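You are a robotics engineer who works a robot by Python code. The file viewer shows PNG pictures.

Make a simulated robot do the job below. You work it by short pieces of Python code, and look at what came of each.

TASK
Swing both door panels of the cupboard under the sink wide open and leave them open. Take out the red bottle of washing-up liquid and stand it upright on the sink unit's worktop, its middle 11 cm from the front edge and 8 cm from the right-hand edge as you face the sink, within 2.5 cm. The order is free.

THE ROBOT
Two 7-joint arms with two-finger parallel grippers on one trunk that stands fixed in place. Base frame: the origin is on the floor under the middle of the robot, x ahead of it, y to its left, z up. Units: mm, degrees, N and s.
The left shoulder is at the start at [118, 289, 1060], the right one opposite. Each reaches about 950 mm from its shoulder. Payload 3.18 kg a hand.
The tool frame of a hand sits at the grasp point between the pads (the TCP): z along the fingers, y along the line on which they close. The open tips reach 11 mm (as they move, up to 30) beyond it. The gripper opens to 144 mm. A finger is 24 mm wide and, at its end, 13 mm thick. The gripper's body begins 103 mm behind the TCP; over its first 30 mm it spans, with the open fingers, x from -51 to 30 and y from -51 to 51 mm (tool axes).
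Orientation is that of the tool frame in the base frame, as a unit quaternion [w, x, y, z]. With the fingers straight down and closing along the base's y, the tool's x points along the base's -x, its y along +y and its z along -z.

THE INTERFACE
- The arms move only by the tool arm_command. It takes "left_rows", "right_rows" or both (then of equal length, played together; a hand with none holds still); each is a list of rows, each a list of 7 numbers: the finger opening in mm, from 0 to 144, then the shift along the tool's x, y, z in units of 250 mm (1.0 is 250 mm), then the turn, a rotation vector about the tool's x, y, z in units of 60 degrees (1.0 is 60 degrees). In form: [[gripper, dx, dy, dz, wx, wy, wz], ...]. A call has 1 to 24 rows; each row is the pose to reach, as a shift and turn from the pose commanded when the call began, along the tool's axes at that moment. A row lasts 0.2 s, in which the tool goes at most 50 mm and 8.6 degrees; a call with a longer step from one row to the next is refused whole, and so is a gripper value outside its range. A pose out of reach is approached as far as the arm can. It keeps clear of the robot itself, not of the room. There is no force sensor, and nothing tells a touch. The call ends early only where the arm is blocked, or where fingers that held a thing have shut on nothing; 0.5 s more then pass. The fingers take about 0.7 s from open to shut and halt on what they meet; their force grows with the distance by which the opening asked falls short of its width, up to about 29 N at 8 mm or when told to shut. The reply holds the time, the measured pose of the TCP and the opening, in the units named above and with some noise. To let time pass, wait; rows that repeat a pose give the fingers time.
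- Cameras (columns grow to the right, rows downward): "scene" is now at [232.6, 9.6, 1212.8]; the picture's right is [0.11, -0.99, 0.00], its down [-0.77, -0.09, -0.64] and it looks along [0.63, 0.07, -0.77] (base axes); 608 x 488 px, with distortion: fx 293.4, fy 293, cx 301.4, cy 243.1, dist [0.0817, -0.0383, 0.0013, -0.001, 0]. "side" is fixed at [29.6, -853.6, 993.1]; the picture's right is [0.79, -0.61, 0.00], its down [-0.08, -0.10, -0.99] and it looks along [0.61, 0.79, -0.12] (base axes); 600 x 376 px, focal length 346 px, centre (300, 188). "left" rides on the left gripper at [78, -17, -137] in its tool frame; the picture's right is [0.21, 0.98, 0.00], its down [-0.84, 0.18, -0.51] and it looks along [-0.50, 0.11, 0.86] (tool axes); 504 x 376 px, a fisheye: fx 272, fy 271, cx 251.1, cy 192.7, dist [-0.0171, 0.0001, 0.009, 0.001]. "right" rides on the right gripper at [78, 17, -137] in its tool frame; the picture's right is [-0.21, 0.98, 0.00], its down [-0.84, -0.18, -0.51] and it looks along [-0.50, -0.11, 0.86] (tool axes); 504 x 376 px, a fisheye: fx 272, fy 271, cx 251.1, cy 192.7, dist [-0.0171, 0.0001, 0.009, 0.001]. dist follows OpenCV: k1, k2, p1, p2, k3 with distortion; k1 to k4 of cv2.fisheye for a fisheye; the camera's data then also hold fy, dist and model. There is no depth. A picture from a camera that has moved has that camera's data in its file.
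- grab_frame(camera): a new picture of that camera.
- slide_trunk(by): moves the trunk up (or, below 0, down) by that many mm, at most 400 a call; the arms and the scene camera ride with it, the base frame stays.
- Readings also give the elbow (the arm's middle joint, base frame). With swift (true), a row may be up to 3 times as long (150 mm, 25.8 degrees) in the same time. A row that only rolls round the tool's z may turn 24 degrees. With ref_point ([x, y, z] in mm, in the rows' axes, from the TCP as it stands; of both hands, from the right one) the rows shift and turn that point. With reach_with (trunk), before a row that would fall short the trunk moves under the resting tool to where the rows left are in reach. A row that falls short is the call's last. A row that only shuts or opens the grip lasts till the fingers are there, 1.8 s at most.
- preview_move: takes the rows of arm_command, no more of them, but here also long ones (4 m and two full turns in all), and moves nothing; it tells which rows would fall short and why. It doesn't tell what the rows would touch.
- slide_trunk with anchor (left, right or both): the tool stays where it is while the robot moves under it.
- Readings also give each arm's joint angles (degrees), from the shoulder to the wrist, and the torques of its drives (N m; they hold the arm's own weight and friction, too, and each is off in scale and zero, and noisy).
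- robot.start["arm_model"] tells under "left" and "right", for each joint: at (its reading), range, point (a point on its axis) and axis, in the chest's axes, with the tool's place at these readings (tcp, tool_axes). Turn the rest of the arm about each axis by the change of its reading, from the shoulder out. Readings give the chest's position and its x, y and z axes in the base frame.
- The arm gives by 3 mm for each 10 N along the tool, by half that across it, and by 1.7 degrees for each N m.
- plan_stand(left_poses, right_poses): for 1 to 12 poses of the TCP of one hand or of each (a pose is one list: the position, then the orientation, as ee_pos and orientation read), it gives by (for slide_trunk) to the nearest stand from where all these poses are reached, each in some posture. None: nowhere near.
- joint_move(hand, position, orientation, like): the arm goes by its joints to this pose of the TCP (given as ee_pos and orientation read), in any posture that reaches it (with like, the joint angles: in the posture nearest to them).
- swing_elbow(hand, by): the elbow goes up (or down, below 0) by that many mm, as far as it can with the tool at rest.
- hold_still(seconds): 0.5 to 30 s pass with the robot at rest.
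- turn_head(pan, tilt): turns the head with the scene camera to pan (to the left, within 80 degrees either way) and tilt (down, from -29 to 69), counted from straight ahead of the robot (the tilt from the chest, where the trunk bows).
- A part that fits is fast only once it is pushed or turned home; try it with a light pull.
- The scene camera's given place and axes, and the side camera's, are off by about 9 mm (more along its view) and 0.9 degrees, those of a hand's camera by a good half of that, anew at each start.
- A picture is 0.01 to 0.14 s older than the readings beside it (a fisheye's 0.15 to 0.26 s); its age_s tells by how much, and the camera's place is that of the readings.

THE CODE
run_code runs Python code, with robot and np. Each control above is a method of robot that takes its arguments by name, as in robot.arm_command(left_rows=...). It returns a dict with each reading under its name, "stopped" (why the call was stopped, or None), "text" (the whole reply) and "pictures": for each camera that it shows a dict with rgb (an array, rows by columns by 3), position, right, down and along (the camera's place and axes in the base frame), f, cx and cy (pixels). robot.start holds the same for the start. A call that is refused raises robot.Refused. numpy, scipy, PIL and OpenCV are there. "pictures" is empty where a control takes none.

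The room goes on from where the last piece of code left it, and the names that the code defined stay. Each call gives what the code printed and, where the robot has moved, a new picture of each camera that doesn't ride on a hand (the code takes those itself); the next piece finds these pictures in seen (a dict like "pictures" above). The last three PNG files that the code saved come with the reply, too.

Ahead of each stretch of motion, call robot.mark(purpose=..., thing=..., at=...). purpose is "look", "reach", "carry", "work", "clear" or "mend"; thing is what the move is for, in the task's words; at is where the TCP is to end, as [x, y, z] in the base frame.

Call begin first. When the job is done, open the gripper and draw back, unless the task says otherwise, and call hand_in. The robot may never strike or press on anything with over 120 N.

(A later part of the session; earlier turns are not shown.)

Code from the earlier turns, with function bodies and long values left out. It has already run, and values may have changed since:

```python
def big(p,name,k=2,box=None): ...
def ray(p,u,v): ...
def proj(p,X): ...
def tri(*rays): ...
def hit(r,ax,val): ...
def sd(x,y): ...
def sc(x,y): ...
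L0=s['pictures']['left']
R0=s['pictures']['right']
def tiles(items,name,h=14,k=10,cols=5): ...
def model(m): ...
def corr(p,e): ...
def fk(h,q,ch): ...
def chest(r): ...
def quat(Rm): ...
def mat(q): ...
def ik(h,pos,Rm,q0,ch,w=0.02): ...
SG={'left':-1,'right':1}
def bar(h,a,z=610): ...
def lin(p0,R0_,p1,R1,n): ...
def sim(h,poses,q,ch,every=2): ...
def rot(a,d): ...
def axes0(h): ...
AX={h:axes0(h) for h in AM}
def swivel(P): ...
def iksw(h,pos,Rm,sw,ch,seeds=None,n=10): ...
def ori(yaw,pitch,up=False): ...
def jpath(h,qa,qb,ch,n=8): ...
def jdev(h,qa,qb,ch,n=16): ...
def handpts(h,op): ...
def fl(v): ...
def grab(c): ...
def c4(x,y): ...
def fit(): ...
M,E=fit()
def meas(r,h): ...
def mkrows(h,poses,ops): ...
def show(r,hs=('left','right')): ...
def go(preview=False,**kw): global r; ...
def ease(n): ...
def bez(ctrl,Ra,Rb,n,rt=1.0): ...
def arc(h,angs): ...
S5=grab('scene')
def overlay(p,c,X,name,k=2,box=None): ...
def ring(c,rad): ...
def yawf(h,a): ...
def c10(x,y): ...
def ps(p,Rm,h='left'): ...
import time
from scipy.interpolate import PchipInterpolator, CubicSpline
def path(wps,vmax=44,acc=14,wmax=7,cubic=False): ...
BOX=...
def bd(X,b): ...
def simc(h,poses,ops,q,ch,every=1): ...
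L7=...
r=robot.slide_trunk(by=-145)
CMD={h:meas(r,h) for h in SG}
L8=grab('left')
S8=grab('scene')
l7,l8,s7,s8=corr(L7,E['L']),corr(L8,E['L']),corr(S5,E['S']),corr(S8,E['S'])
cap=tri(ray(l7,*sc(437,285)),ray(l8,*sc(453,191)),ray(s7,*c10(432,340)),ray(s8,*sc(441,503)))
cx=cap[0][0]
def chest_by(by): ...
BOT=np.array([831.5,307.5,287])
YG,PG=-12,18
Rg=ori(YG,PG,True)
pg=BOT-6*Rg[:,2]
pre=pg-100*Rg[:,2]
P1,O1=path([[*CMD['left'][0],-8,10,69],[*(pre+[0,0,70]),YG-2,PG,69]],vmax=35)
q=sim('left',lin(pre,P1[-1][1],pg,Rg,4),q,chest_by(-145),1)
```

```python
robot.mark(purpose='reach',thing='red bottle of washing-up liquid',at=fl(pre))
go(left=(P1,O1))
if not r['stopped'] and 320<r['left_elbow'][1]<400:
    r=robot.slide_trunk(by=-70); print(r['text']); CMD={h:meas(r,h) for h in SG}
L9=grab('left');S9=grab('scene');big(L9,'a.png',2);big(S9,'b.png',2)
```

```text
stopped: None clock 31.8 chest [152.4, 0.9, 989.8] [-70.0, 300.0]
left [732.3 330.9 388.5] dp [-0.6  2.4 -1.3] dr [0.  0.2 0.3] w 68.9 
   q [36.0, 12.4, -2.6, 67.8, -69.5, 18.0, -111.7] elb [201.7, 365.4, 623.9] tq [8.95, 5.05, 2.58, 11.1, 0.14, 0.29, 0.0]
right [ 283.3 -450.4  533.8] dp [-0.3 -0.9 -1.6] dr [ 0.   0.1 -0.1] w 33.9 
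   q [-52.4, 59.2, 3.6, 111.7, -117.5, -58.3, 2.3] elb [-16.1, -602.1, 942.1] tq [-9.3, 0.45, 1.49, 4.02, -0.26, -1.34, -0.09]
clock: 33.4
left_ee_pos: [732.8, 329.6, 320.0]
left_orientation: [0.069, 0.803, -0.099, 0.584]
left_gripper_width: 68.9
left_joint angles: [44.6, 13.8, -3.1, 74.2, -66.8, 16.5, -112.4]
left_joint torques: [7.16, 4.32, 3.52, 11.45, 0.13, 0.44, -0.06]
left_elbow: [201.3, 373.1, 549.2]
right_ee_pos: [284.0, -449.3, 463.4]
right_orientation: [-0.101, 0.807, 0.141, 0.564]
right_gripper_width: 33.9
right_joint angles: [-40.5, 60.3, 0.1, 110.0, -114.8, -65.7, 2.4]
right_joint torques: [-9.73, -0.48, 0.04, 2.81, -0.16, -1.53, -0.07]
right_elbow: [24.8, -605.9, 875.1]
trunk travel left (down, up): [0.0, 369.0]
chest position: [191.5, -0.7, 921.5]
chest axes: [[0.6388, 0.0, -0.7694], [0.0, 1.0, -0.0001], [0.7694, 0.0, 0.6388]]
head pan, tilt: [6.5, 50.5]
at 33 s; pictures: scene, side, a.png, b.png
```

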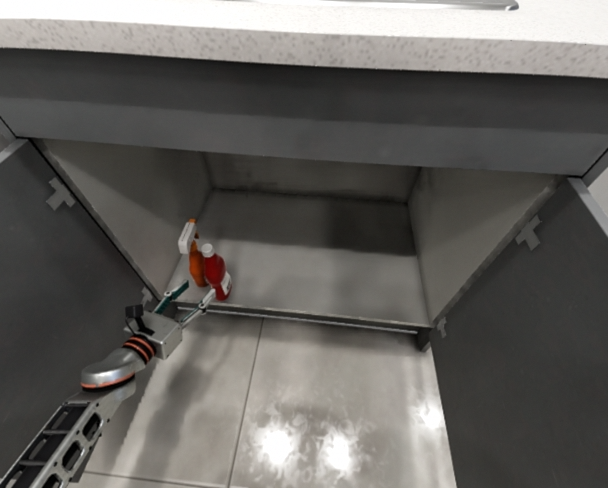

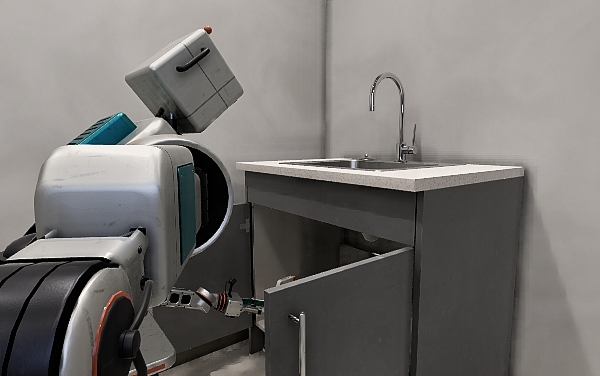

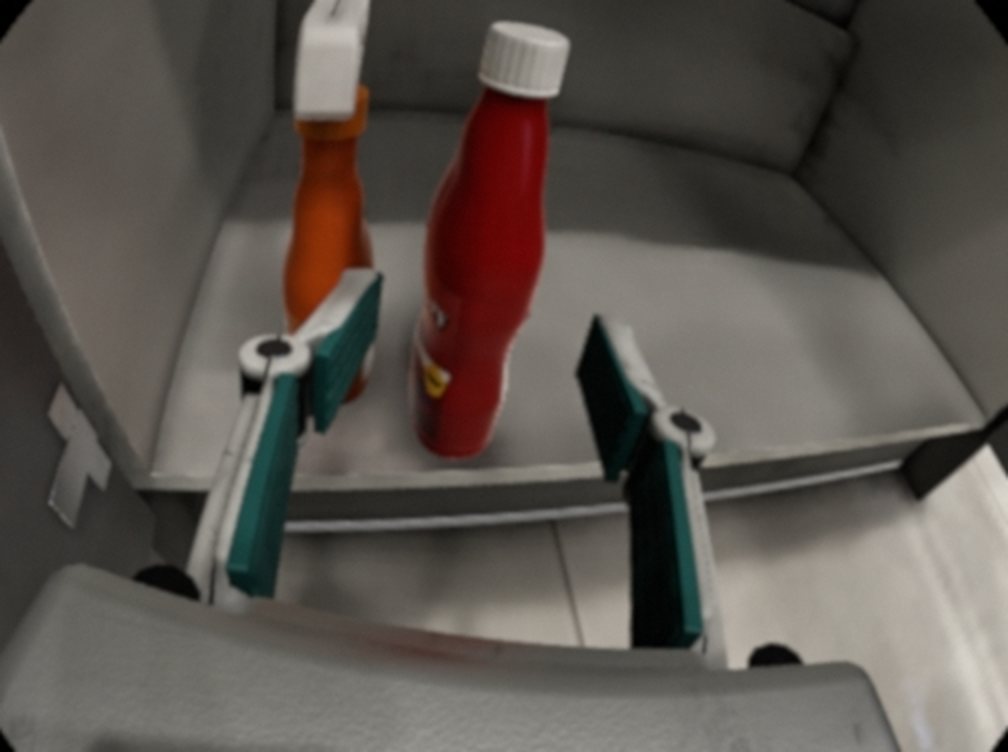

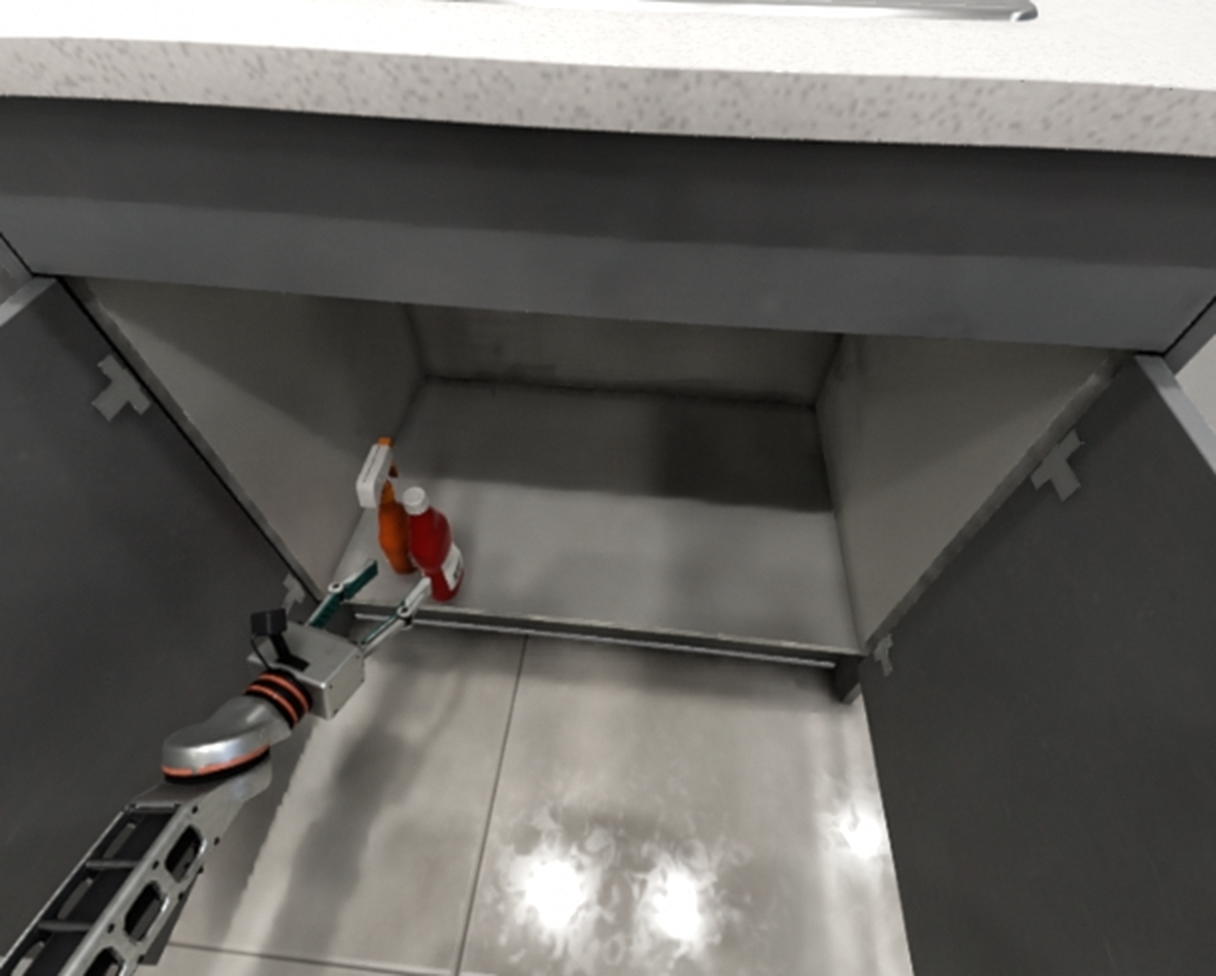

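```python
l9,s9=corr(L9,E['L']),corr(S9,E['S'])
cap=tri(ray(l7,*sc(437,285)),ray(l8,*sc(453,191)),ray(l9,*sc(531,32)),ray(s7,*c10(432,340)),ray(s8,*sc(441,503)),ray(s9,*sc(414,496)));print('cap',cap)
print('base front',tri(ray(l7,*sc(409,511)),ray(l8,*sc(415,462)),ray(l9,*sc(455,459)),ray(s7,*c10(503,755)),ray(s8,*sc(461,595)),ray(s9,*sc(441,601))))
p9,R9=meas(r,'left'); n=ori(YG,0)[:,2]; lat=ori(YG,0)[:,1]
def onplane(ry,c): o,d=ry; return o+d*((c-o)@n)/(d@n)
for a,b in(((480,75),(560,88)),((462,140),(548,150)),((440,185),(544,198)),((428,230),(544,245)),((425,270),(539,285)),((423,305),(526,320)),((412,360),(510,372))):
    A,B=onplane(ray(l9,*sc(*a)),cap[0]),onplane(ray(l9,*sc(*b)),cap[0]); print((A+B)/2,round((A-B)@lat,1))
for a,b in(((303,160),(358,160)),((287,260),(372,260))): print('spray',[onplane(ray(l9,*sc(*u)),np.array([868,382,0])) for u in(a,b)])
print(S9['position'])
chB=chest(r)
PA,OA=path([[*p9,YG-2,PG,69],[*pg,YG,PG,69]],vmax=25,acc=10)
qg=simc('left',PA,OA,r['left_joint angles'],chB,3)
def carry(w): return path([[*pg,YG,PG,0],[815,311,312,YG,PG,0],[730,318,350,-15,PG,0]]+[[*x,PG,0] for x in w],vmax=46)
PC,OC=carry([[650,270,480,-24],[630,150,700,-40],[635,50,920,-52],[660,-30,1075,-57],[760,-180,1085,-55],[832,-283,1062,-52],[835,-287,1027,-52]])
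simc('left',PC,OC,qg,chB,2);print(len(PC))
go(preview=True,left=([PA[-1]]+PC[1::2]+[PC[-1]],69))
```

```text
cap (array([830.3, 308.6, 393.2]), [2.4, 1.4, 2.4, 1.4, 0.6, 0.8])
base front (array([793.1, 308.7, 171. ]), [2.1, 1.7, 1.4, 3.0, 1.4, 0.9])
[830.2 308.3 374.8] 31.2
[830.2 308.3 345.8] 35.3
[830.4 309.3 322.7] 45.2
[830.1 307.4 298.2] 53.6
[829.6 305.2 274.6] 55.9
[829.5 305.  251.2] 53.7
[829.8 306.1 209.4] 56.2
spray [array([870.8, 395. , 313.7]), array([865. , 367.8, 316.9])]
spray [array([873.1, 405.9, 249.9]), array([862.9, 357.8, 257.8])]
[ 374.3    9.7 1026.8]
0 [740. 328. 318.] q [  46.   13.   -3.   72.  -66.   17. -113.] elb [209. 371. 550.] e 0 {'Ldoor': (66, 39)}
3 [802. 314. 297.] q [  58.    7.    2.   55.  -65.   22. -126.] elb [284. 332. 552.] e 0 {'Ldoor': (84, 58)}
5 [826. 309. 289.] q [  64.    5.    4.   46.  -62.   24. -134.] elb [319. 321. 561.] e 0 {}
0 [822. 310. 299.] q [  62.    6.    1.   51.  -62.   21. -128.] elb [306. 329. 557.] e 0 {}
2 [773. 316. 332.] q [  50.   16.   -9.   71.  -63.   10. -109.] elb [236. 381. 554.] e 0 {'Ldoor': (81, 47)}
4 [701. 312. 379.] q [ 39.  30. -18.  92. -56.  -1. -98.] elb [172. 463. 587.] e 0 {'Ldoor': (72, 5)}
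6 [658. 283. 451.] q [ 36.  46. -27. 111. -41. -15. -96.] elb [168. 540. 644.] e 0 {'Ldoor': (86, -17), 'wall': (237, 35)}
8 [642. 245. 530.] q [ 43.  58. -36. 125. -25. -25. -99.] elb [203. 588. 698.] e 0 {'Ldoor': (108, -31), 'wall': (259, -13)}
10 [634. 201. 607.] q [  57.   65.  -45.  136.   -6.  -33. -106.] elb [246. 608. 735.] e 0 {'Ldoor': (136, -57), 'wall': (287, -33)}
12 [630. 158. 685.] q [  74.   66.  -51.  143.   17.  -42. -114.] elb [292. 609. 756.] e 0 {'Ldoor': (167, -42), 'wall': (318, -34)}
14 [631. 119. 765.] q [ 101.   64.  -62.  144.   38.  -45. -117.] elb [356. 603. 802.] e 13 {'Ldoor': (197, -7), 'wall': (344, -28)}
16 [632.  84. 847.] q [ 124.   59.  -68.  144.   56.  -52. -115.] elb [409. 587. 859.] e 4 {'Ldoor': (256, 29), 'wall': (374, -12)}
18 [635.  46. 928.] q [ 138.   52.  -66.  139.   73.  -57. -115.] elb [452. 556. 907.] e 0 {'wall': (405, 19)}
20 [ 643.   15. 1011.] q [ 148.   44.  -64.  129.   87.  -60. -120.] elb [480. 521. 959.] e 0 {'wall': (433, 54)}
22 [ 662.  -35. 1076.] q [ 155.   33.  -63.  115.   94.  -63. -124.] elb [510. 464. 999.] e 0 {}
24 [ 710. -110. 1083.] q [ 156.   21.  -67.  101.   89.  -61. -126.] elb [ 538.  390. 1015.] e 0 {}
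26 [ 762. -182. 1085.] q [ 160.    9.  -74.   84.   88.  -53. -131.] elb [ 544.  316. 1038.] e 0 {}
28 [ 812. -255. 1076.] q [ 161.   -5.  -77.   62.   89.  -48. -140.] elb [ 539.  225. 1039.] e 0 {}
30 [ 835. -287. 1038.] q [ 158.  -11.  -79.   53.   86.  -43. -143.] elb [ 537.  187. 1018.] e 0 {}
31 [ 835. -287. 1027.] q [ 157.  -11.  -80.   55.   84.  -43. -142.] elb [ 540.  190. 1013.] e 0 {}
32
left hand would fall short: row 8, 9, 10, 11, 12, 16 (row 8: joint 4 at its end (1 is at the shoulder); short by 45.0 mm and 2.0 degrees; no clear posture reaches the last pose from here; it does with the tool turned by [-10.0, -4.0, -10.0] degrees about the base axes; with reach_with the robot looks for a place from which the rows are in reach)
at 33 s; pictures: scene, side
```

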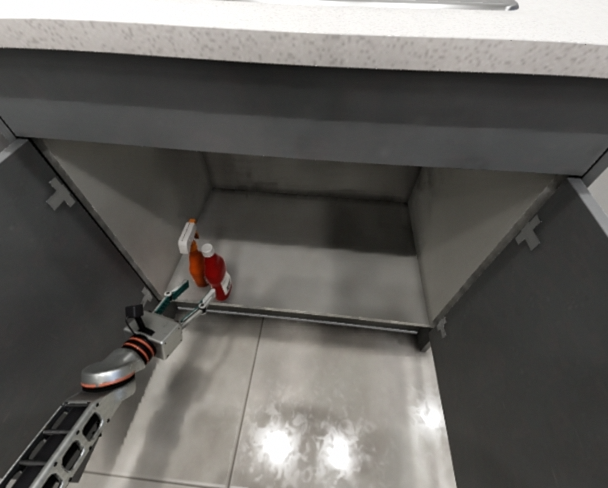

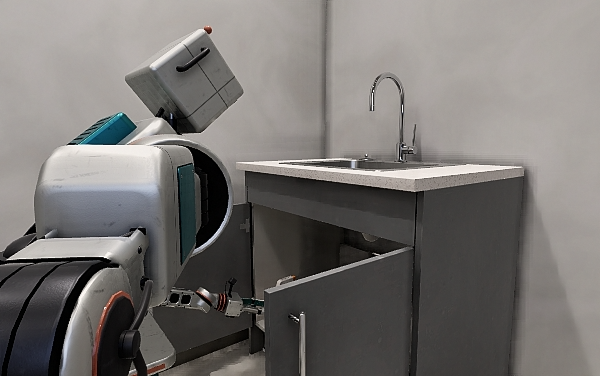

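```python
BOT=np.array([831,307.3,285]); TGT=np.array([839,-292,910+114.])
def bestq(p,Rm,ch):
    return ik('left',p,Rm,np.array([150,60,-90,50,85,-40,-140.]),ch,w=np.array([0,.05,0,0,0,0,0])+1e-4)
print('edge at -100:',[(a,bestq(np.array([833,a[2],1030.]),ori(a[1],a[0],True),chest_by(-100))[0][[1,3]].round(1)) for a in((0,-40,-287),(0,-50,-307),(0,-60,-307),(0,-70,-295),(10,-60,-299),(20,-50,-275),(20,-70,-238))])
for by in(-145,-100,-70,-45,-20):
    for pitch in(8,12,16):
        print(by,pitch,[(yaw,*bestq(TGT-10*ori(yaw,pitch)[:,2],ori(yaw,pitch,True),chest_by(by))[0][[1,3]].round(1).tolist()) for yaw in(-48,-54,-60,-66)])
for pitch in(6,9,12,15):
    Rg=ori(-12,pitch,True); pg=BOT-10*Rg[:,2]
    PA,OA=path([[*p9,-14,18,69],[*pg,-12,pitch,69]],vmax=25,acc=10)
    sim('left',PA,r['left_joint angles'],chB,0); go(preview=True,left=(PA,OA))
```

```text
edge at -100: [((0, -40, -287), array([-10.2,  65.9])), ((0, -50, -307), array([-10.5,  60. ])), ((0, -60, -307), array([-9.3, 54.7])), ((0, -70, -295), array([-8.8, 47.3])), ((10, -60, -299), array([-9.6, 52.3])), ((20, -50, -275), array([-9.6, 55.5])), ((20, -70, -238), array([-8. , 58.3]))]
-145 8 [(-48, -7.1, 65.9), (-54, -5.7, 64.0), (-60, -5.1, 60.6), (-66, -7.4, 58.0)]
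-145 12 [(-48, -8.2, 63.2), (-54, -6.8, 61.2), (-60, -6.3, 57.7), (-66, -10.0, 55.2)]
-145 16 [(-48, -9.5, 59.7), (-54, -8.3, 57.6), (-60, -8.0, 53.9), (-66, -12.7, 51.5)]
-100 8 [(-48, -7.8, 63.4), (-54, -6.5, 61.1), (-60, -6.2, 57.2), (-66, -6.0, 58.1)]
-100 12 [(-48, -8.8, 61.1), (-54, -7.6, 58.7), (-60, -7.3, 54.7), (-66, -8.0, 55.9)]
-100 16 [(-48, -10.1, 57.9), (-54, -9.0, 55.5), (-60, -8.9, 51.3), (-66, -10.4, 53.1)]
-70 8 [(-48, -8.8, 60.0), (-54, -7.7, 57.3), (-60, -7.7, 52.9), (-66, -5.8, 56.9)]
-70 12 [(-48, -9.7, 57.8), (-54, -8.7, 55.1), (-60, -9.3, 51.1), (-66, -7.3, 55.3)]
-70 16 [(-48, -11.0, 54.9), (-54, -10.2, 52.1), (-60, -11.4, 48.5), (-66, -9.3, 53.0)]
-45 8 [(-48, -10.1, 55.9), (-54, -9.3, 52.8), (-60, -8.5, 51.1), (-66, -6.2, 55.3)]
-45 12 [(-48, -11.0, 53.8), (-54, -10.3, 50.7), (-60, -9.6, 49.8), (-66, -7.2, 54.2)]
-45 16 [(-48, -12.3, 51.0), (-54, -11.7, 47.7), (-60, -11.2, 47.7), (-66, -8.9, 52.3)]
-20 8 [(-48, -11.9, 50.3), (-54, -11.5, 46.5), (-60, -9.5, 48.8), (-66, -7.1, 53.1)]
-20 12 [(-48, -12.9, 48.4), (-54, -12.5, 44.5), (-60, -10.1, 47.9), (-66, -7.7, 52.4)]
-20 16 [(-48, -14.2, 45.4), (-54, -14.1, 41.3), (-60, -11.4, 46.3), (-66, -8.9, 51.0)]
[821. 309. 286.] q [  77.    1.   40.   15.  -80.   59. -172.] elb [389. 317. 592.] wr [576. 361. 315.] err 2.3
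left hand would fall short: row 6 (row 6: joint 7 at its end (1 is at the shoulder); short by 4.0 mm and 0.0 degrees; another posture of the arm reaches the last pose; with reach_with the robot looks for a place from which the rows are in reach)
[821. 309. 287.] q [  70.    2.   16.   28.  -58.   46. -163.] elb [356. 312. 575.] wr [579. 361. 326.] err 0.0
every row is in reach
[821. 309. 287.] q [  67.    2.   14.   36.  -60.   38. -153.] elb [337. 308. 566.] wr [581. 360. 339.] err 0.0
every row is in reach
[822. 309. 288.] q [  65.    3.   10.   42.  -62.   32. -143.] elb [324. 311. 562.] wr [584. 360. 353.] err 0.0
every row is in reach
at 33 s; pictures: scene, side
```

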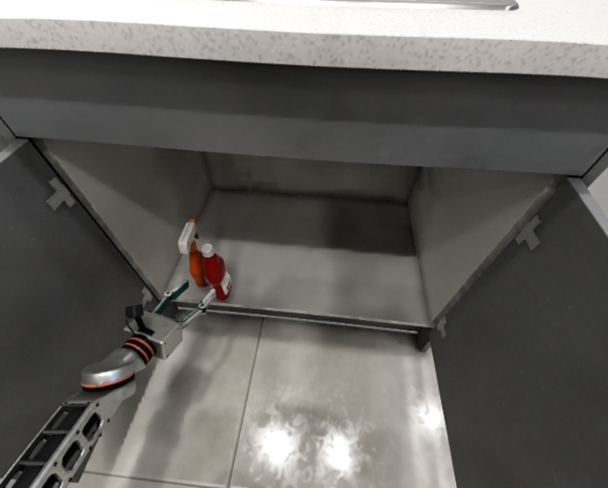

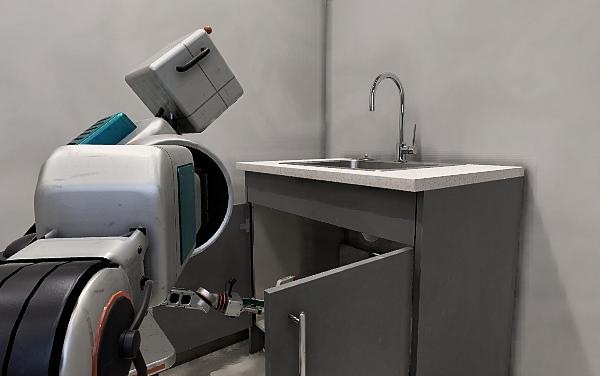

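```python
D9=corr(grab('side'),E['D'])
print('head',[hit(ray(D9,*uv),1,-90) for uv in((125,77),(150,66),(207,30),(244,92),(200,133))],'chest front',hit(ray(D9,232,195),1,-250))
P00,T00=fk('left',np.zeros(7),(np.zeros(3),np.eye(3))); A00=AX['left']/np.linalg.norm(AX['left'],axis=1)[:,None]
def skew(a): return np.array([[0,-a[2],a[1]],[a[2],0,-a[0]],[-a[1],a[0],0]])
KS=[skew(a) for a in A00]
def bfk(Q,ch):
    N=len(Q);Rm=np.repeat(ch[1][None],N,0);t=np.repeat(ch[0][None],N,0);P=[];Z=[]
    for i in range(7):
        P.append(Rm@P00[i]+t);Z.append(Rm@A00[i]); a=np.radians(Q[:,i])[:,None,None]
        Ri=np.eye(3)+np.sin(a)*KS[i]+(1-np.cos(a))*(KS[i]@KS[i]); Rm=Rm@Ri; t=P[-1]-Rm@P00[i]
    P.append(Rm@P00[7]+t)
    return np.stack(P,1),np.stack(Z,1),Rm@T00
def bori(y,p):
    y,p=np.radians(y),np.radians(p)
    z=np.stack([np.cos(y)*np.cos(p),np.sin(y)*np.cos(p),-np.sin(p)],-1);yy=np.stack([np.sin(y),-np.cos(y),0*y],-1)
    return np.stack([np.cross(yy,z),yy,z],-1)
def bstep(Q,p,Rt,ch):
    for _ in range(2):
        P,Z,T=bfk(Q,ch)
        J=np.concatenate([np.cross(Z,P[:,7:8]-P[:,:7])/300,Z],2).transpose(0,2,1)
        e=np.concatenate([(p-P[:,7])/300,.5*np.cross(T.transpose(0,2,1),Rt.transpose(0,2,1)).sum(1)],1)
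        Q=Q+np.degrees((J.transpose(0,2,1)@np.linalg.solve(J@J.transpose(0,2,1)+1e-5*np.eye(6),e[...,None]))[...,0])
    return Q,P
PG=12;Rg=ori(-12,PG,True); pg=BOT-10*Rg[:,2]
PA,OA=path([[*p9,-14,18,70],[*pg,-12,PG,70]],vmax=25,acc=10)
qg=sim('left',PA,r['left_joint angles'],chB,0)
HP=handpts('left',50)
def cost(X,q0,chs,verbose=False):
    N,n,_=X.shape;Q=np.repeat(np.array(q0,float)[None],N,0);C=np.zeros(N);pen=lambda v:np.maximum(0,v)**2
    t=np.linspace(0,1,6)[None,:,None]
    for k in range(n):
        ch=chs[k];Rt=bori(X[:,k,3],X[:,k,4]);Qn,P=bstep(Q,X[:,k,:3],Rt,ch);C+=.05*((Qn-Q)**2).sum(1);Q=Qn
        F=P[:,3:4]*(1-t)+P[:,5:6]*t;U=P[:,1:2]*(1-.7*t)+P[:,3:4]*.7*t
        H=HP[None]@Rt.transpose(0,2,1)+X[:,k,None,:3]
        B=(X[:,k,:3]+10*Rt[:,:,2])[:,None]+np.array([[0,0,z] for z in(-114,-60,0,50,105)])
        for b in('Ldoor','wall','top'): C+=pen(68+35-bd(F,BOX[b]).min(1))+pen(110+30-bd(U,BOX[b]).min(1))
        for b in('top','apron','Rdoor'): C+=pen(45-bd(H,BOX[b]).min(1))+pen(40-bd(B,(np.array(BOX[b][0])-[42,42,0],np.array(BOX[b][1])+[42,42,0])).min(1))
        hc=ch[0]+ch[1]@HEADC
        C+=pen(235-np.linalg.norm(F-hc,axis=2).min(1))+pen(175-np.linalg.norm(H-hc,axis=2).min(1))+pen(215-np.linalg.norm(B-hc,axis=2).min(1))
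        C+=30*(pen(Q[:,3]-138)+10*pen(-7.8-Q[:,1])+pen(abs(Q[:,4])-152)+pen(abs(Q[:,6])-162)+pen(Q[:,0]-165)+pen(abs(Q[:,2])-140))
    return C
HEADC=np.array([0,0,215.])
print(chB[0]+chB[1]@HEADC)
```

```text
head [array([ 180.1,  -90. , 1121.9]), array([ 227.7,  -90. , 1148.6]), array([ 351.6,  -90. , 1240.8]), array([ 439.7,  -90. , 1115.4]), array([ 326.6,  -90. , 1016.4])] chest front [ 322.6 -250.   895.2]
[821. 309. 287.] q [  67.    2.   14.   36.  -60.   38. -153.] elb [337. 308. 566.] wr [581. 360. 339.] err 0.0
[ 356.9   -0.7 1058.8]
at 33 s; pictures: none, as the robot has not moved
```

```python
HEADC=np.array([-74,0,229.])
ZL=[400,540,700,860,1000,1085]
def wps(v,pv):
    v=np.asarray(v); yf=v[-1]; pf=TGT-10*ori(yf,PG)[:,2]
    w=[[*pg,-12,PG],[812,311,306,-12,PG],[745,318,330,-12,PG]]
    for i,z in enumerate(ZL): w.append([v[4*i],v[4*i+1],z,v[4*i+2],PG+pv*v[4*i+3]])
    w+=[[pf[0]-12,pf[1]+17,1068,yf,PG],[*pf,yf,PG]]
    return np.array(w)
SEG=[1,3,4,6,7,7,6,4,12,3]
TT=np.concatenate([i+np.arange(1,m+1)/m for i,m in enumerate(SEG)])
def optimise(v0,by_end,pv,seed=0,it=45):
    rg_=np.random.default_rng(seed); mu=np.array(v0,float); sg=np.array([30,70,14,10]*6+[3.]); Cv=np.diag(sg**2)
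    chs=[chest_by(np.interp(t,[2,3],[-145,by_end])) for t in TT]; best=(1e18,None)
    for _ in range(it):
        V=rg_.multivariate_normal(mu,Cv,300); W=np.array([wps(v,pv) for v in V])
        X=PchipInterpolator(np.arange(W.shape[1]),W,axis=1)(TT)
        dW=np.diff(W,axis=1); ln=np.linalg.norm(dW[:,:,:3],axis=2); u=dW[:,:,:3]/ln[...,None]
        C=cost(X,qg,chs)+1.0*ln.sum(1)+.12*(dW[:,:,3:]**2).sum((1,2))+60*(np.diff(u,axis=1)**2).sum((1,2))+.15*((W[:,:,4]-PG)**2).sum(1)
        o=np.argsort(C)[:50]
        if C[o[0]]<best[0]: best=(C[o[0]],V[o[0]])
        d=V[o]-mu; Cv=.55*Cv+.45*d.T@d/len(o); mu=V[o].mean(0)
    W=wps(best[1],pv);X=PchipInterpolator(np.arange(len(W)),W)(TT);Q=qg[None]
    print('cost',round(best[0]),'hard',cost(X[None],qg,chs).round())
    for x,t,ch in zip(X,TT,chs):
        Q,P=bstep(Q,x[None,:3],bori(x[3:4],x[4:5]),ch)
        if t==int(t): print('  ',x.round(0),Q[0].round(0),P[0,3].round(0))
    return W
v0=[690,280,-12,0, 660,200,-15,0, 640,100,-25,0, 630,0,-40,0, 630,-50,-50,0, 660,-80,-55,0, -56]
t0=time.time();RES={}
for by_end,pv in((-145,0),(-90,0)):
    print(by_end,pv);RES[by_end,pv]=optimise(v0,by_end,pv);print(time.time()-t0)
```

```text
-145 0
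cost 4227 hard [2505.]
   [812. 311. 306. -12.  12.] [  61.    3.   10.   50.  -62.   32. -142.] [292. 306. 551.]
   [745. 318. 330. -12.  12.] [  47.    5.    6.   71.  -64.   25. -129.] [210. 325. 542.]
   [699. 196. 400. -20.  12.] [  39.   15.  -18.   94.  -68.    2. -103.] [152. 368. 553.]
   [678. -46. 540. -35.  12.] [  66.   20.  -60.  109.  -20.  -40. -115.] [312. 389. 570.]
   [ 655. -147.  700.  -57.   12.] [  96.   19.  -70.  117.   21.  -48. -126.] [463. 378. 661.]
   [ 635. -176.  860.  -73.   12.] [ 125.   20.  -73.  116.   56.  -41. -134.] [548. 383. 818.]
   [ 634. -200. 1000.  -76.   12.] [ 145.   15.  -71.  107.   80.  -40. -140.] [563. 357. 941.]
   [ 707. -229. 1085.  -68.   12.] [ 155.    7.  -70.   86.   88.  -44. -144.] [ 558.  304. 1003.]
   [ 822. -267. 1068.  -59.   12.] [ 154.   -6.  -71.   60.   87.  -40. -154.] [555. 224. 995.]
   [ 834. -284. 1026.  -59.   12.] [ 150.   -8.  -73.   58.   84.  -36. -156.] [557. 210. 972.]
13.106173753738403
-90 0
cost 8734 hard [4646.]
   [812. 311. 306. -12.  12.] [  61.    3.   10.   50.  -62.   32. -142.] [292. 306. 551.]
   [745. 318. 330. -12.  12.] [  47.    5.    6.   71.  -64.   25. -129.] [210. 325. 542.]
   [695. 346. 400.  -5.  12.] [  30.    2.   10.   78.  -63.   19. -127.] [151. 309. 600.]
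   [575. 275. 540.  12.  12.] [   5.   -8.   -5.  119.  -62.  -17. -117.] [  2. 238. 647.]
   [ 437. -203.  700. -119.   12.] [ 129.    4. -124.   97.   24.   37. -148.] [543. 290. 949.]
   [ 500. -203.  860.  -98.   12.] [ 136.   17. -105.  113.   47.    5. -139.] [533. 367. 999.]
   [ 582. -219. 1000.  -78.   12.] [ 141.   16.  -88.  110.   59.  -24. -122.] [ 529.  359. 1037.]
   [ 702. -236. 1085.  -64.   12.] [ 152.    8.  -90.   89.   71.  -27. -124.] [ 515.  312. 1104.]
   [ 822. -267. 1068.  -58.   12.] [ 147.   -4.  -92.   59.   94.  -22. -155.] [ 521.  229. 1075.]
   [ 834. -284. 1026.  -58.   12.] [ 143.   -8.  -93.   55.   92.  -19. -158.] [ 524.  209. 1049.]
28.397918939590454
at 33 s; pictures: none, as the robot has not moved
```

```python
YF=-58; pf=TGT-10*ori(YF,PG)[:,2]
WC=[[812,311,306,-12],[750,316,328,-12],[700,200,398,-20],[675,-40,540,-35],[650,-145,700,-56],[630,-176,860,-71],[628,-196,1000,-74],[650,-205,1066,-72],[715,-230,1085,-67],[pf[0]-14,pf[1]+10,1072,YF-1],[pf[0],pf[1],pf[2]+25,YF]]
PC,OC=path([[*pg,-12,PG,0]]+[[*w,PG,0] for w in WC],vmax=44,acc=11)
qf=simc('left',PC,OC,qg,chB,2);print(len(PC))
Bc=[min(bd(np.array([p+10*Rm[:,2]+[0,0,z]+ori(np.degrees(np.arctan2(Rm[1,2],Rm[0,2])),0)@[0,27*np.sin(t),47*np.cos(t)] for z in np.linspace(-114,105,12) for t in np.linspace(0,6.28,16)]),BOX[b]).min() for b in('top','apron','Rdoor')) for p,Rm in PC];print(np.round(Bc))
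go(preview=True,left=([PA[2],PA[-1]]+PC[1::2]+[(pf,PC[-1][1]),(pf+[8,-10,0],PC[-1][1]),(pf+[16,-20,0],PC[-1][1])],69));print(2+len(PC[1::2])+1)
```

```text
0 [819. 310. 295.] q [  64.    2.   12.   42.  -60.   36. -149.] elb [323. 308. 561.] e 0 {}
2 [779. 314. 319.] q [  53.    3.    8.   61.  -64.   29. -134.] elb [254. 314. 545.] e 0 {'Ldoor': (86, 59)}
4 [722. 283. 356.] q [  41.    7.    0.   81.  -66.   19. -120.] elb [176. 332. 545.] e 0 {}
6 [702. 209. 393.] q [  38.   14.  -14.   92.  -65.    5. -108.] elb [159. 367. 552.] e 0 {}
8 [691. 135. 433.] q [  44.   22.  -33.  100.  -50.  -13. -107.] elb [190. 411. 562.] e 0 {}
10 [685.  59. 472.] q [  51.   23.  -44.  105.  -37.  -25. -112.] elb [229. 409. 562.] e 0 {'Ldoor': (294, 56)}
12 [679. -13. 517.] q [  59.   20.  -53.  108.  -24.  -34. -118.] elb [273. 392. 563.] e 0 {'Ldoor': (353, 47)}
14 [669. -73. 576.] q [  68.   19.  -60.  112.   -9.  -42. -124.] elb [328. 380. 575.] e 0 {'Ldoor': (397, 38)}
16 [ 658. -121.  646.] q [  81.   18.  -65.  116.    9.  -47. -128.] elb [397. 374. 608.] e 0 {'Ldoor': (427, 34)}
18 [ 646. -152.  724.] q [  95.   18.  -67.  119.   28.  -50. -131.] elb [462. 370. 661.] e 0 {'Ldoor': (444, 36)}
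20 [ 634. -168.  807.] q [ 109.   18.  -67.  119.   47.  -49. -135.] elb [515. 371. 733.] e 0 {'Ldoor': (458, 44)}
22 [ 629. -181.  891.] q [ 120.   15.  -63.  116.   62.  -52. -137.] elb [546. 356. 795.] e 0 {}
24 [ 628. -193.  976.] q [ 129.   11.  -58.  111.   74.  -57. -138.] elb [563. 332. 853.] e 0 {}
26 [ 644. -203. 1058.] q [ 137.    5.  -52.  102.   83.  -64. -139.] elb [569. 297. 902.] e 0 {}
28 [ 716. -231. 1085.] q [ 142.   -0.  -53.   85.   82.  -61. -145.] elb [567. 261. 936.] e 0 {}
30 [ 794. -261. 1079.] q [ 145.   -7.  -55.   67.   78.  -54. -152.] elb [560. 216. 952.] e 0 {}
32 [ 830. -281. 1058.] q [ 145.  -12.  -56.   56.   76.  -49. -157.] elb [552. 185. 951.] e 0 {}
33 [ 834. -284. 1051.] q [ 144.  -13.  -56.   56.   75.  -49. -158.] elb [551. 182. 947.] e 0 {}
34
[335. 320. 311. 296. 275. 256. 238. 218. 199. 180. 162. 142. 120.  97.  76.  64.  69.  77.  70.  54.  61.  66.  68.  69.  70.  68.  62.  56.  59.  57.  53.  46.  32.  25.]
left hand would fall short: row 18, 22 (row 18: the arm would meet the robot's body; short by 23.0 mm and 2.0 degrees; no clear posture reaches the last pose from here; it does with the tool turned by [-13.0, -8.0, 0.0] degrees about the base axes; with reach_with the robot looks for a place from which the rows are in reach)
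20
at 33 s; pictures: scene, side
```

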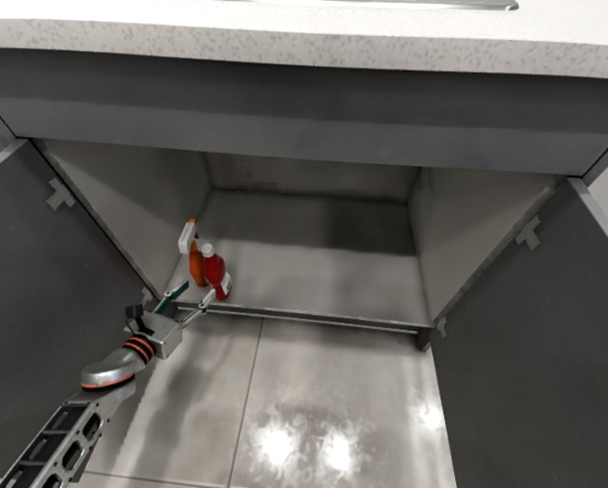

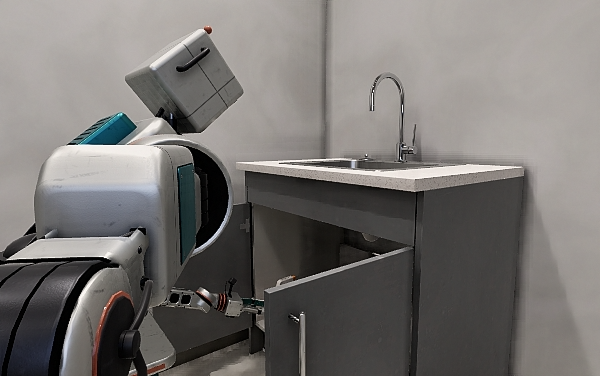

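```python
BOT=np.array([830.5,306.5,285]); pg=BOT-9*Rg[:,2]
PA,OA=path([[*CMD['left'][0],-14,18,70],[*pg,-12,PG,70]],vmax=25,acc=10)
robot.mark(purpose='reach',thing='red bottle of washing-up liquid',at=fl(pg))
go(left=(PA,OA))
L10=grab('left');S10=grab('scene');big(L10,'a.png',2);big(S10,'b.png',8,(150,205,270,325))
```

```text
stopped: None clock 35.0 chest [191.4, -0.7, 921.5] [0.0, 369.0]
left [820.1 307.4 286.5] dp [-1.8 -0.9 -0.4] dr [ 0.1 -0.2 -0.2] w 68.9 
   q [66.8, 1.6, 14.5, 36.5, -60.6, 38.8, -153.3] elb [337.2, 308.3, 568.8] tq [12.9, 1.22, -0.31, 9.68, 0.29, 0.8, 0.02]
right [ 284.  -449.4  463.4] dp [ 0.  -0.1  0. ] dr [0. 0. 0.] w 33.9 
   q [-40.5, 60.3, 0.2, 110.0, -114.7, -65.7, 2.4] elb [24.8, -605.9, 875.1] tq [-9.92, -0.19, 0.48, 3.27, -0.25, -1.27, -0.06]
at 35 s; pictures: scene, side, a.png, b.png
```

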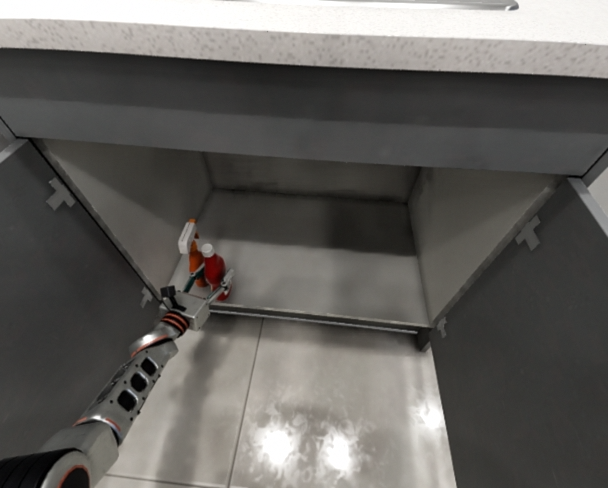

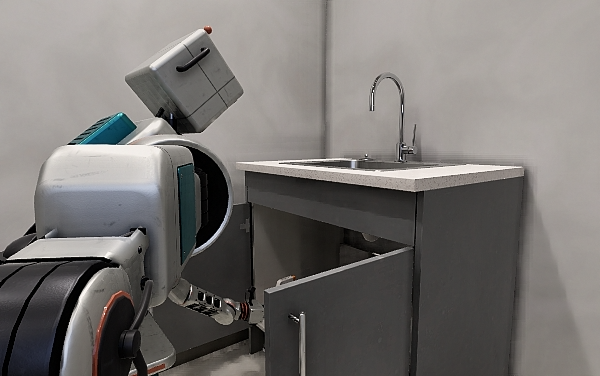

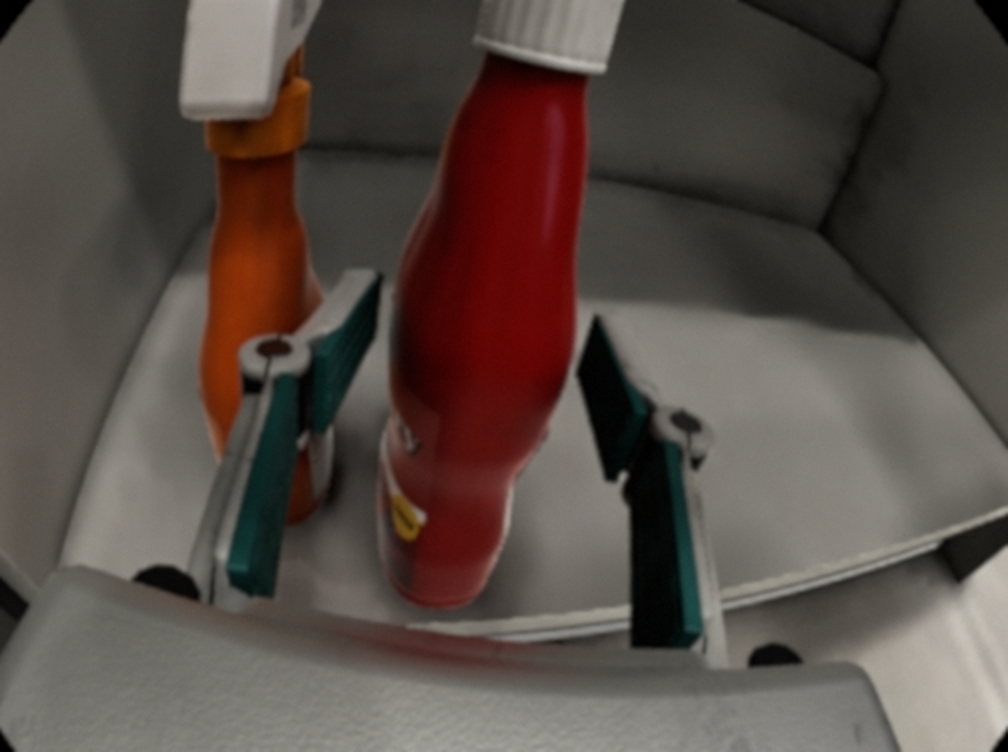

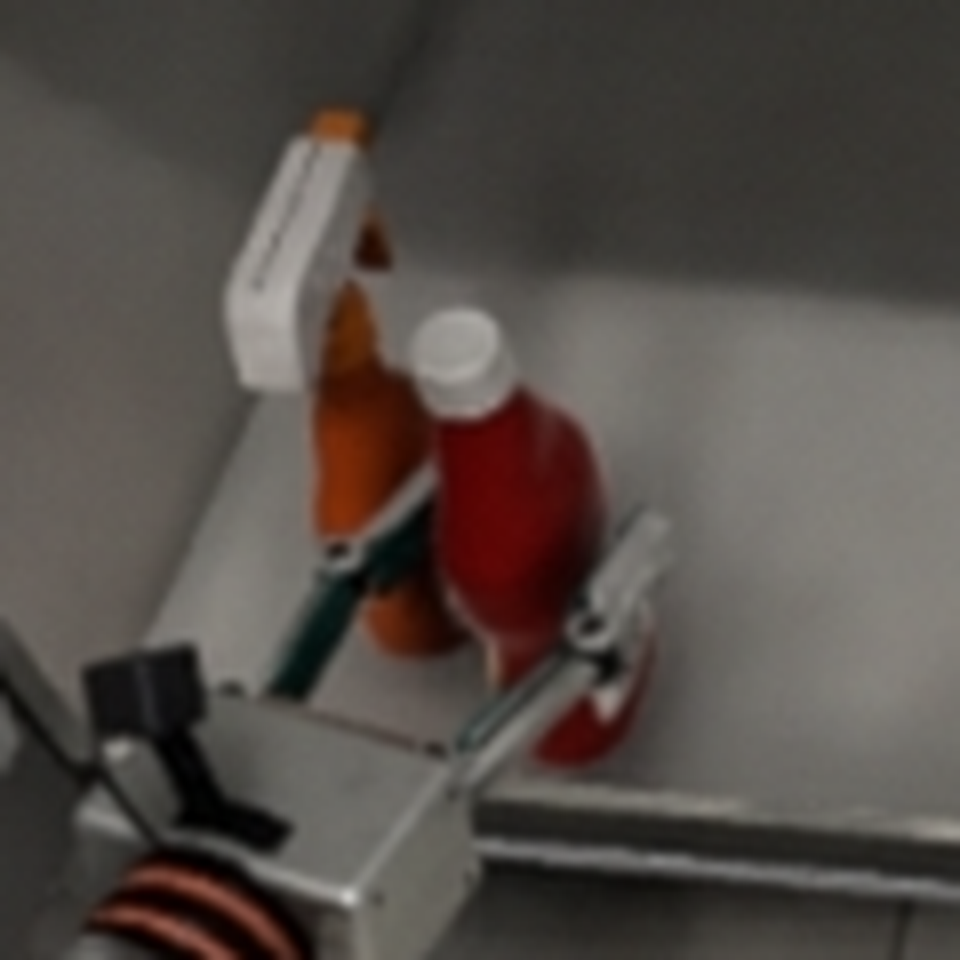

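```python
go(left=([CMD['left']],0)); r11=r
L11=grab('left');S11=grab('scene')
if 40<r['left_gripper_width']<58:
    pl=pg+[-8,2,22]
    robot.mark(purpose='carry',thing='red bottle of washing-up liquid',at=fl(pf))
    go(left=([(pg+[-1,0,8],Rg),(pg+[-4,1,17],Rg),(pl,Rg)],0))
L12=grab('left');S12=grab('scene');big(L11,'a.png',2);big(L12,'b.png',2);big(S12,'c.png',8,(150,205,270,325))
```

```text
stopped: None clock 36.3 chest [191.1, -0.8, 921.6] [0.0, 369.0]
left [820.2 307.8 286.6] dp [-1.7 -0.5 -0.3] dr [ 0.1 -0.   0.2] w 49.5 
   q [66.5, 1.6, 14.4, 37.1, -60.6, 38.2, -152.7] elb [336.3, 306.8, 565.6] tq [11.37, 0.06, -1.63, 7.67, -0.03, 0.44, 0.06]
right [ 283.9 -449.4  463.4] dp [-0.1 -0.1  0. ] dr [0. 0. 0.] w 33.9 
   q [-40.5, 60.3, 0.1, 110.0, -114.7, -65.7, 2.4] elb [23.8, -605.2, 879.3] tq [-9.84, -0.82, 0.59, 2.73, -0.28, -1.38, -0.07]
stopped: None clock 37.5 chest [191.7, -0.6, 921.4] [0.0, 369.0]
left [811.5 310.9 306.9] dp [-2.4  0.6 -2. ] dr [0.2 0.1 0.2] w 49.5 
   q [60.6, 2.4, 10.2, 49.8, -62.5, 31.7, -141.4] elb [301.6, 308.3, 553.9] tq [13.48, 1.64, 0.17, 14.19, 0.63, 1.46, -0.05]
right [ 284.3 -449.3  463.5] dp [0.3 0.  0.1] dr [0. 0. 0.] w 33.9 
   q [-40.6, 60.3, 0.2, 110.1, -114.7, -65.7, 2.4] elb [23.8, -605.2, 879.3] tq [-9.37, -0.08, 0.1, 2.9, -0.28, -1.38, -0.03]
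at 38 s; pictures: scene, side, a.png, b.png, c.png
```

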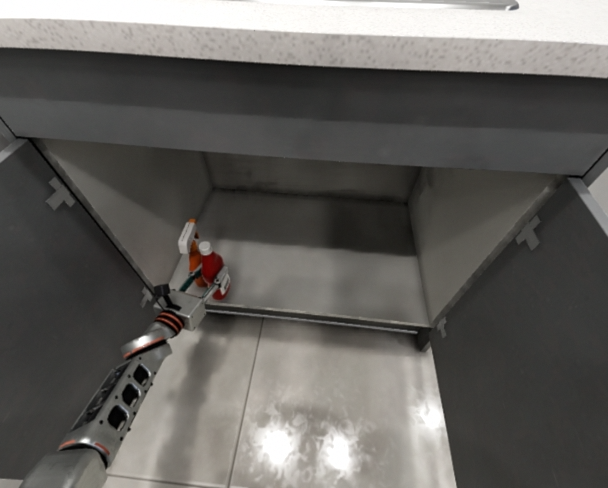

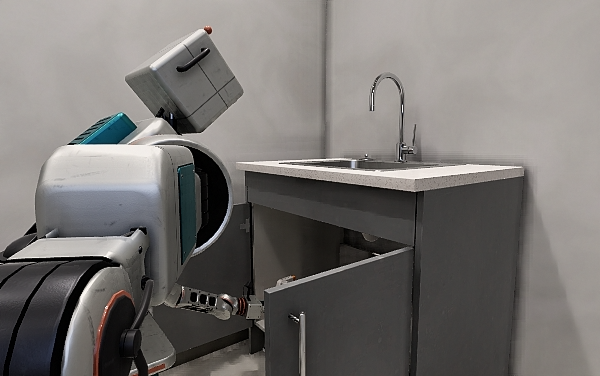

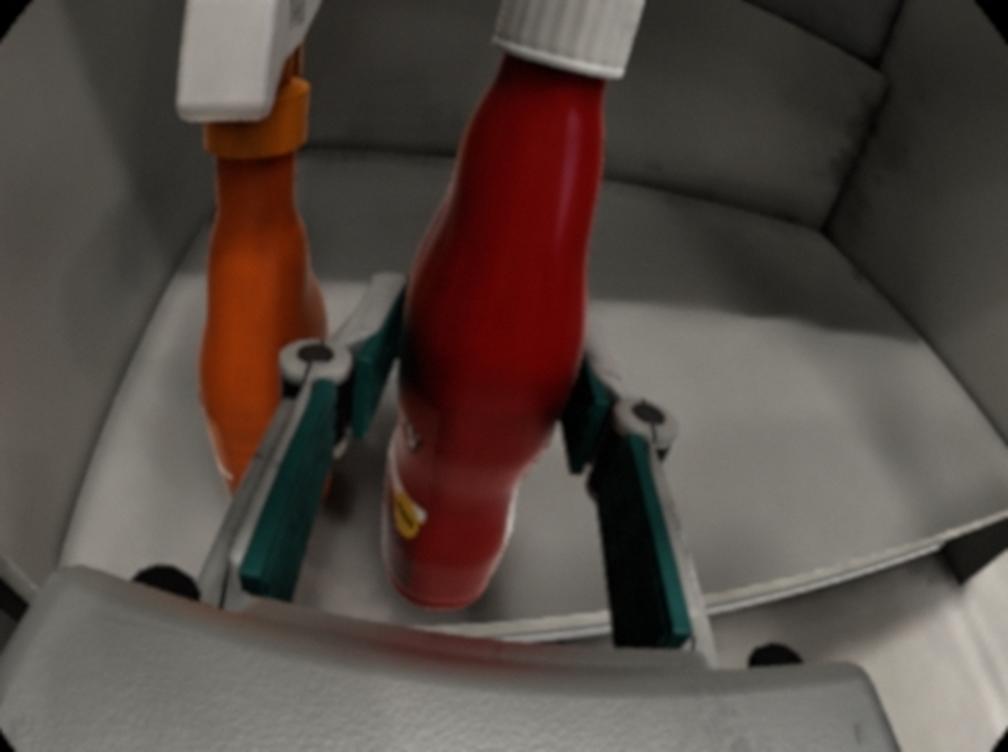

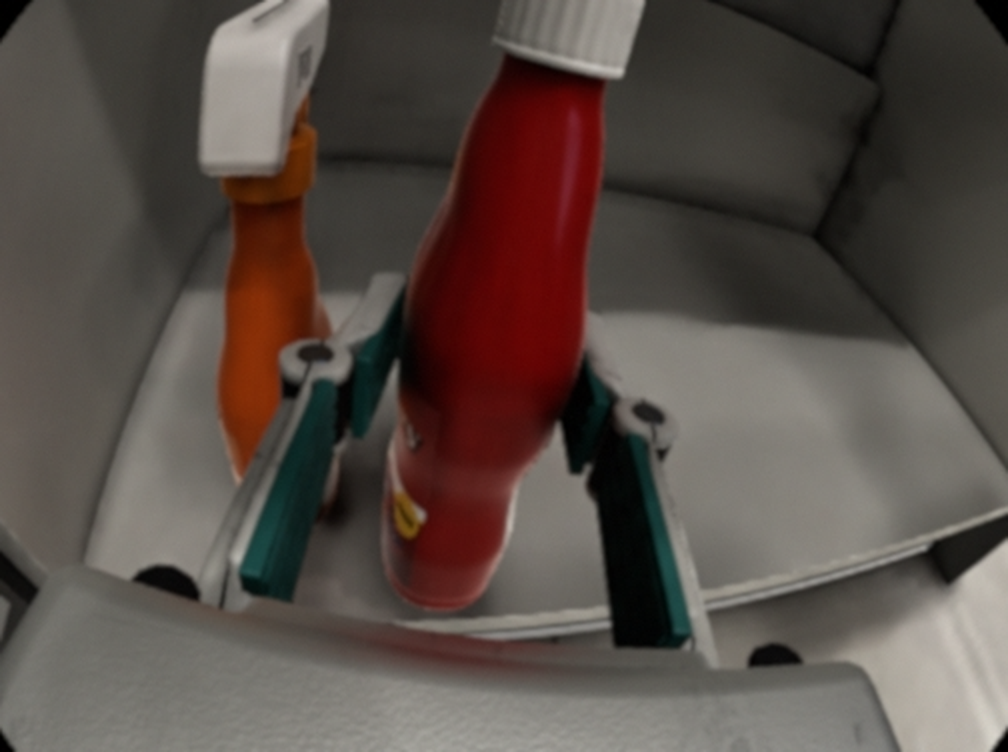

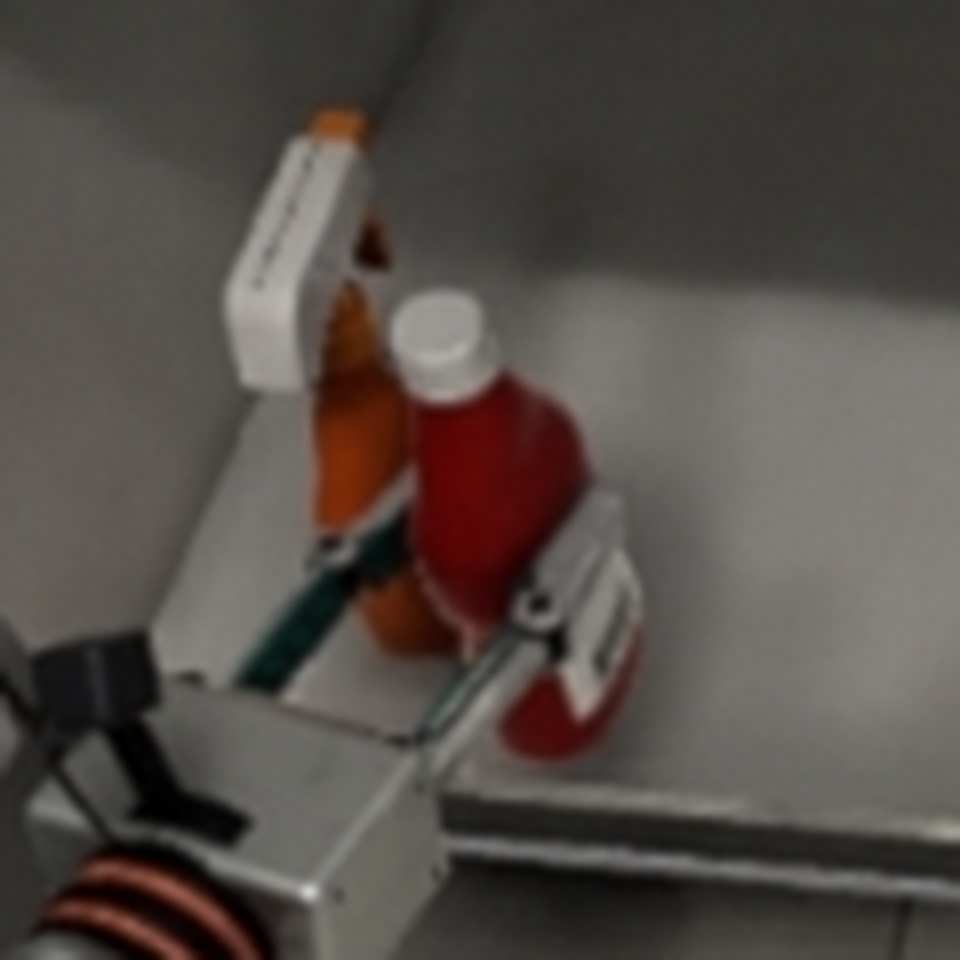

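```python
W1=[[750,316,330,-12],[700,200,398,-20],[676,-30,532,-35]]
P1,O1=path([[*pl,-12,PG,0]]+[[*w,PG,0] for w in W1],vmax=44,acc=11)
def bsim(poses,q,ch):
    Q=np.array(q,float)[None];out=[]
    for p,Rm in poses:
        Q,P=bstep(Q,p[None],Rm[None],ch);out.append((Q[0],P[0,3]))
    return out
for a in bsim(P1,r['left_joint angles'],chest(r))[::3]: print(a[0].round(0),a[1].round(0))
if go(preview=True,left=(P1,0))=='every row is in reach':
    go(left=(P1,0))
    L13=grab('left');big(L13,'a.png',2)
```

```text
[  59.    3.   10.   52.  -63.   31. -140.] [291. 311. 552.]
[  43.    6.    3.   77.  -65.   22. -124.] [187. 327. 543.]
[  39.   16.  -18.   94.  -69.    2. -102.] [155. 371. 554.]
[  52.   28.  -46.  105.  -44.  -25. -100.] [234. 444. 577.]
[  63.   25.  -58.  109.  -26.  -36. -110.] [294. 417. 576.]
every row is in reach
stopped: None clock 41.0 chest [191.6, -0.7, 921.4] [0.0, 369.0]
left [675.6 -28.4 532.3] dp [-0.4  1.6  0.3] dr [ 0.1  0.1 -0. ] w 49.5 
   q [64.6, 22.8, -59.4, 109.8, -21.1, -38.1, -114.0] elb [304.3, 404.2, 573.0] tq [11.66, -2.66, 7.77, 15.67, -0.79, 0.81, -0.07]
right [ 284.1 -449.4  463.3] dp [ 0.1 -0.1 -0.1] dr [0. 0. 0.] w 33.9 
   q [-40.5, 60.3, 0.2, 110.0, -114.7, -65.7, 2.4] elb [23.8, -605.2, 879.3] tq [-10.35, -0.45, 1.08, 2.7, -0.29, -1.38, -0.08]
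at 41 s; pictures: scene, side, a.png
```

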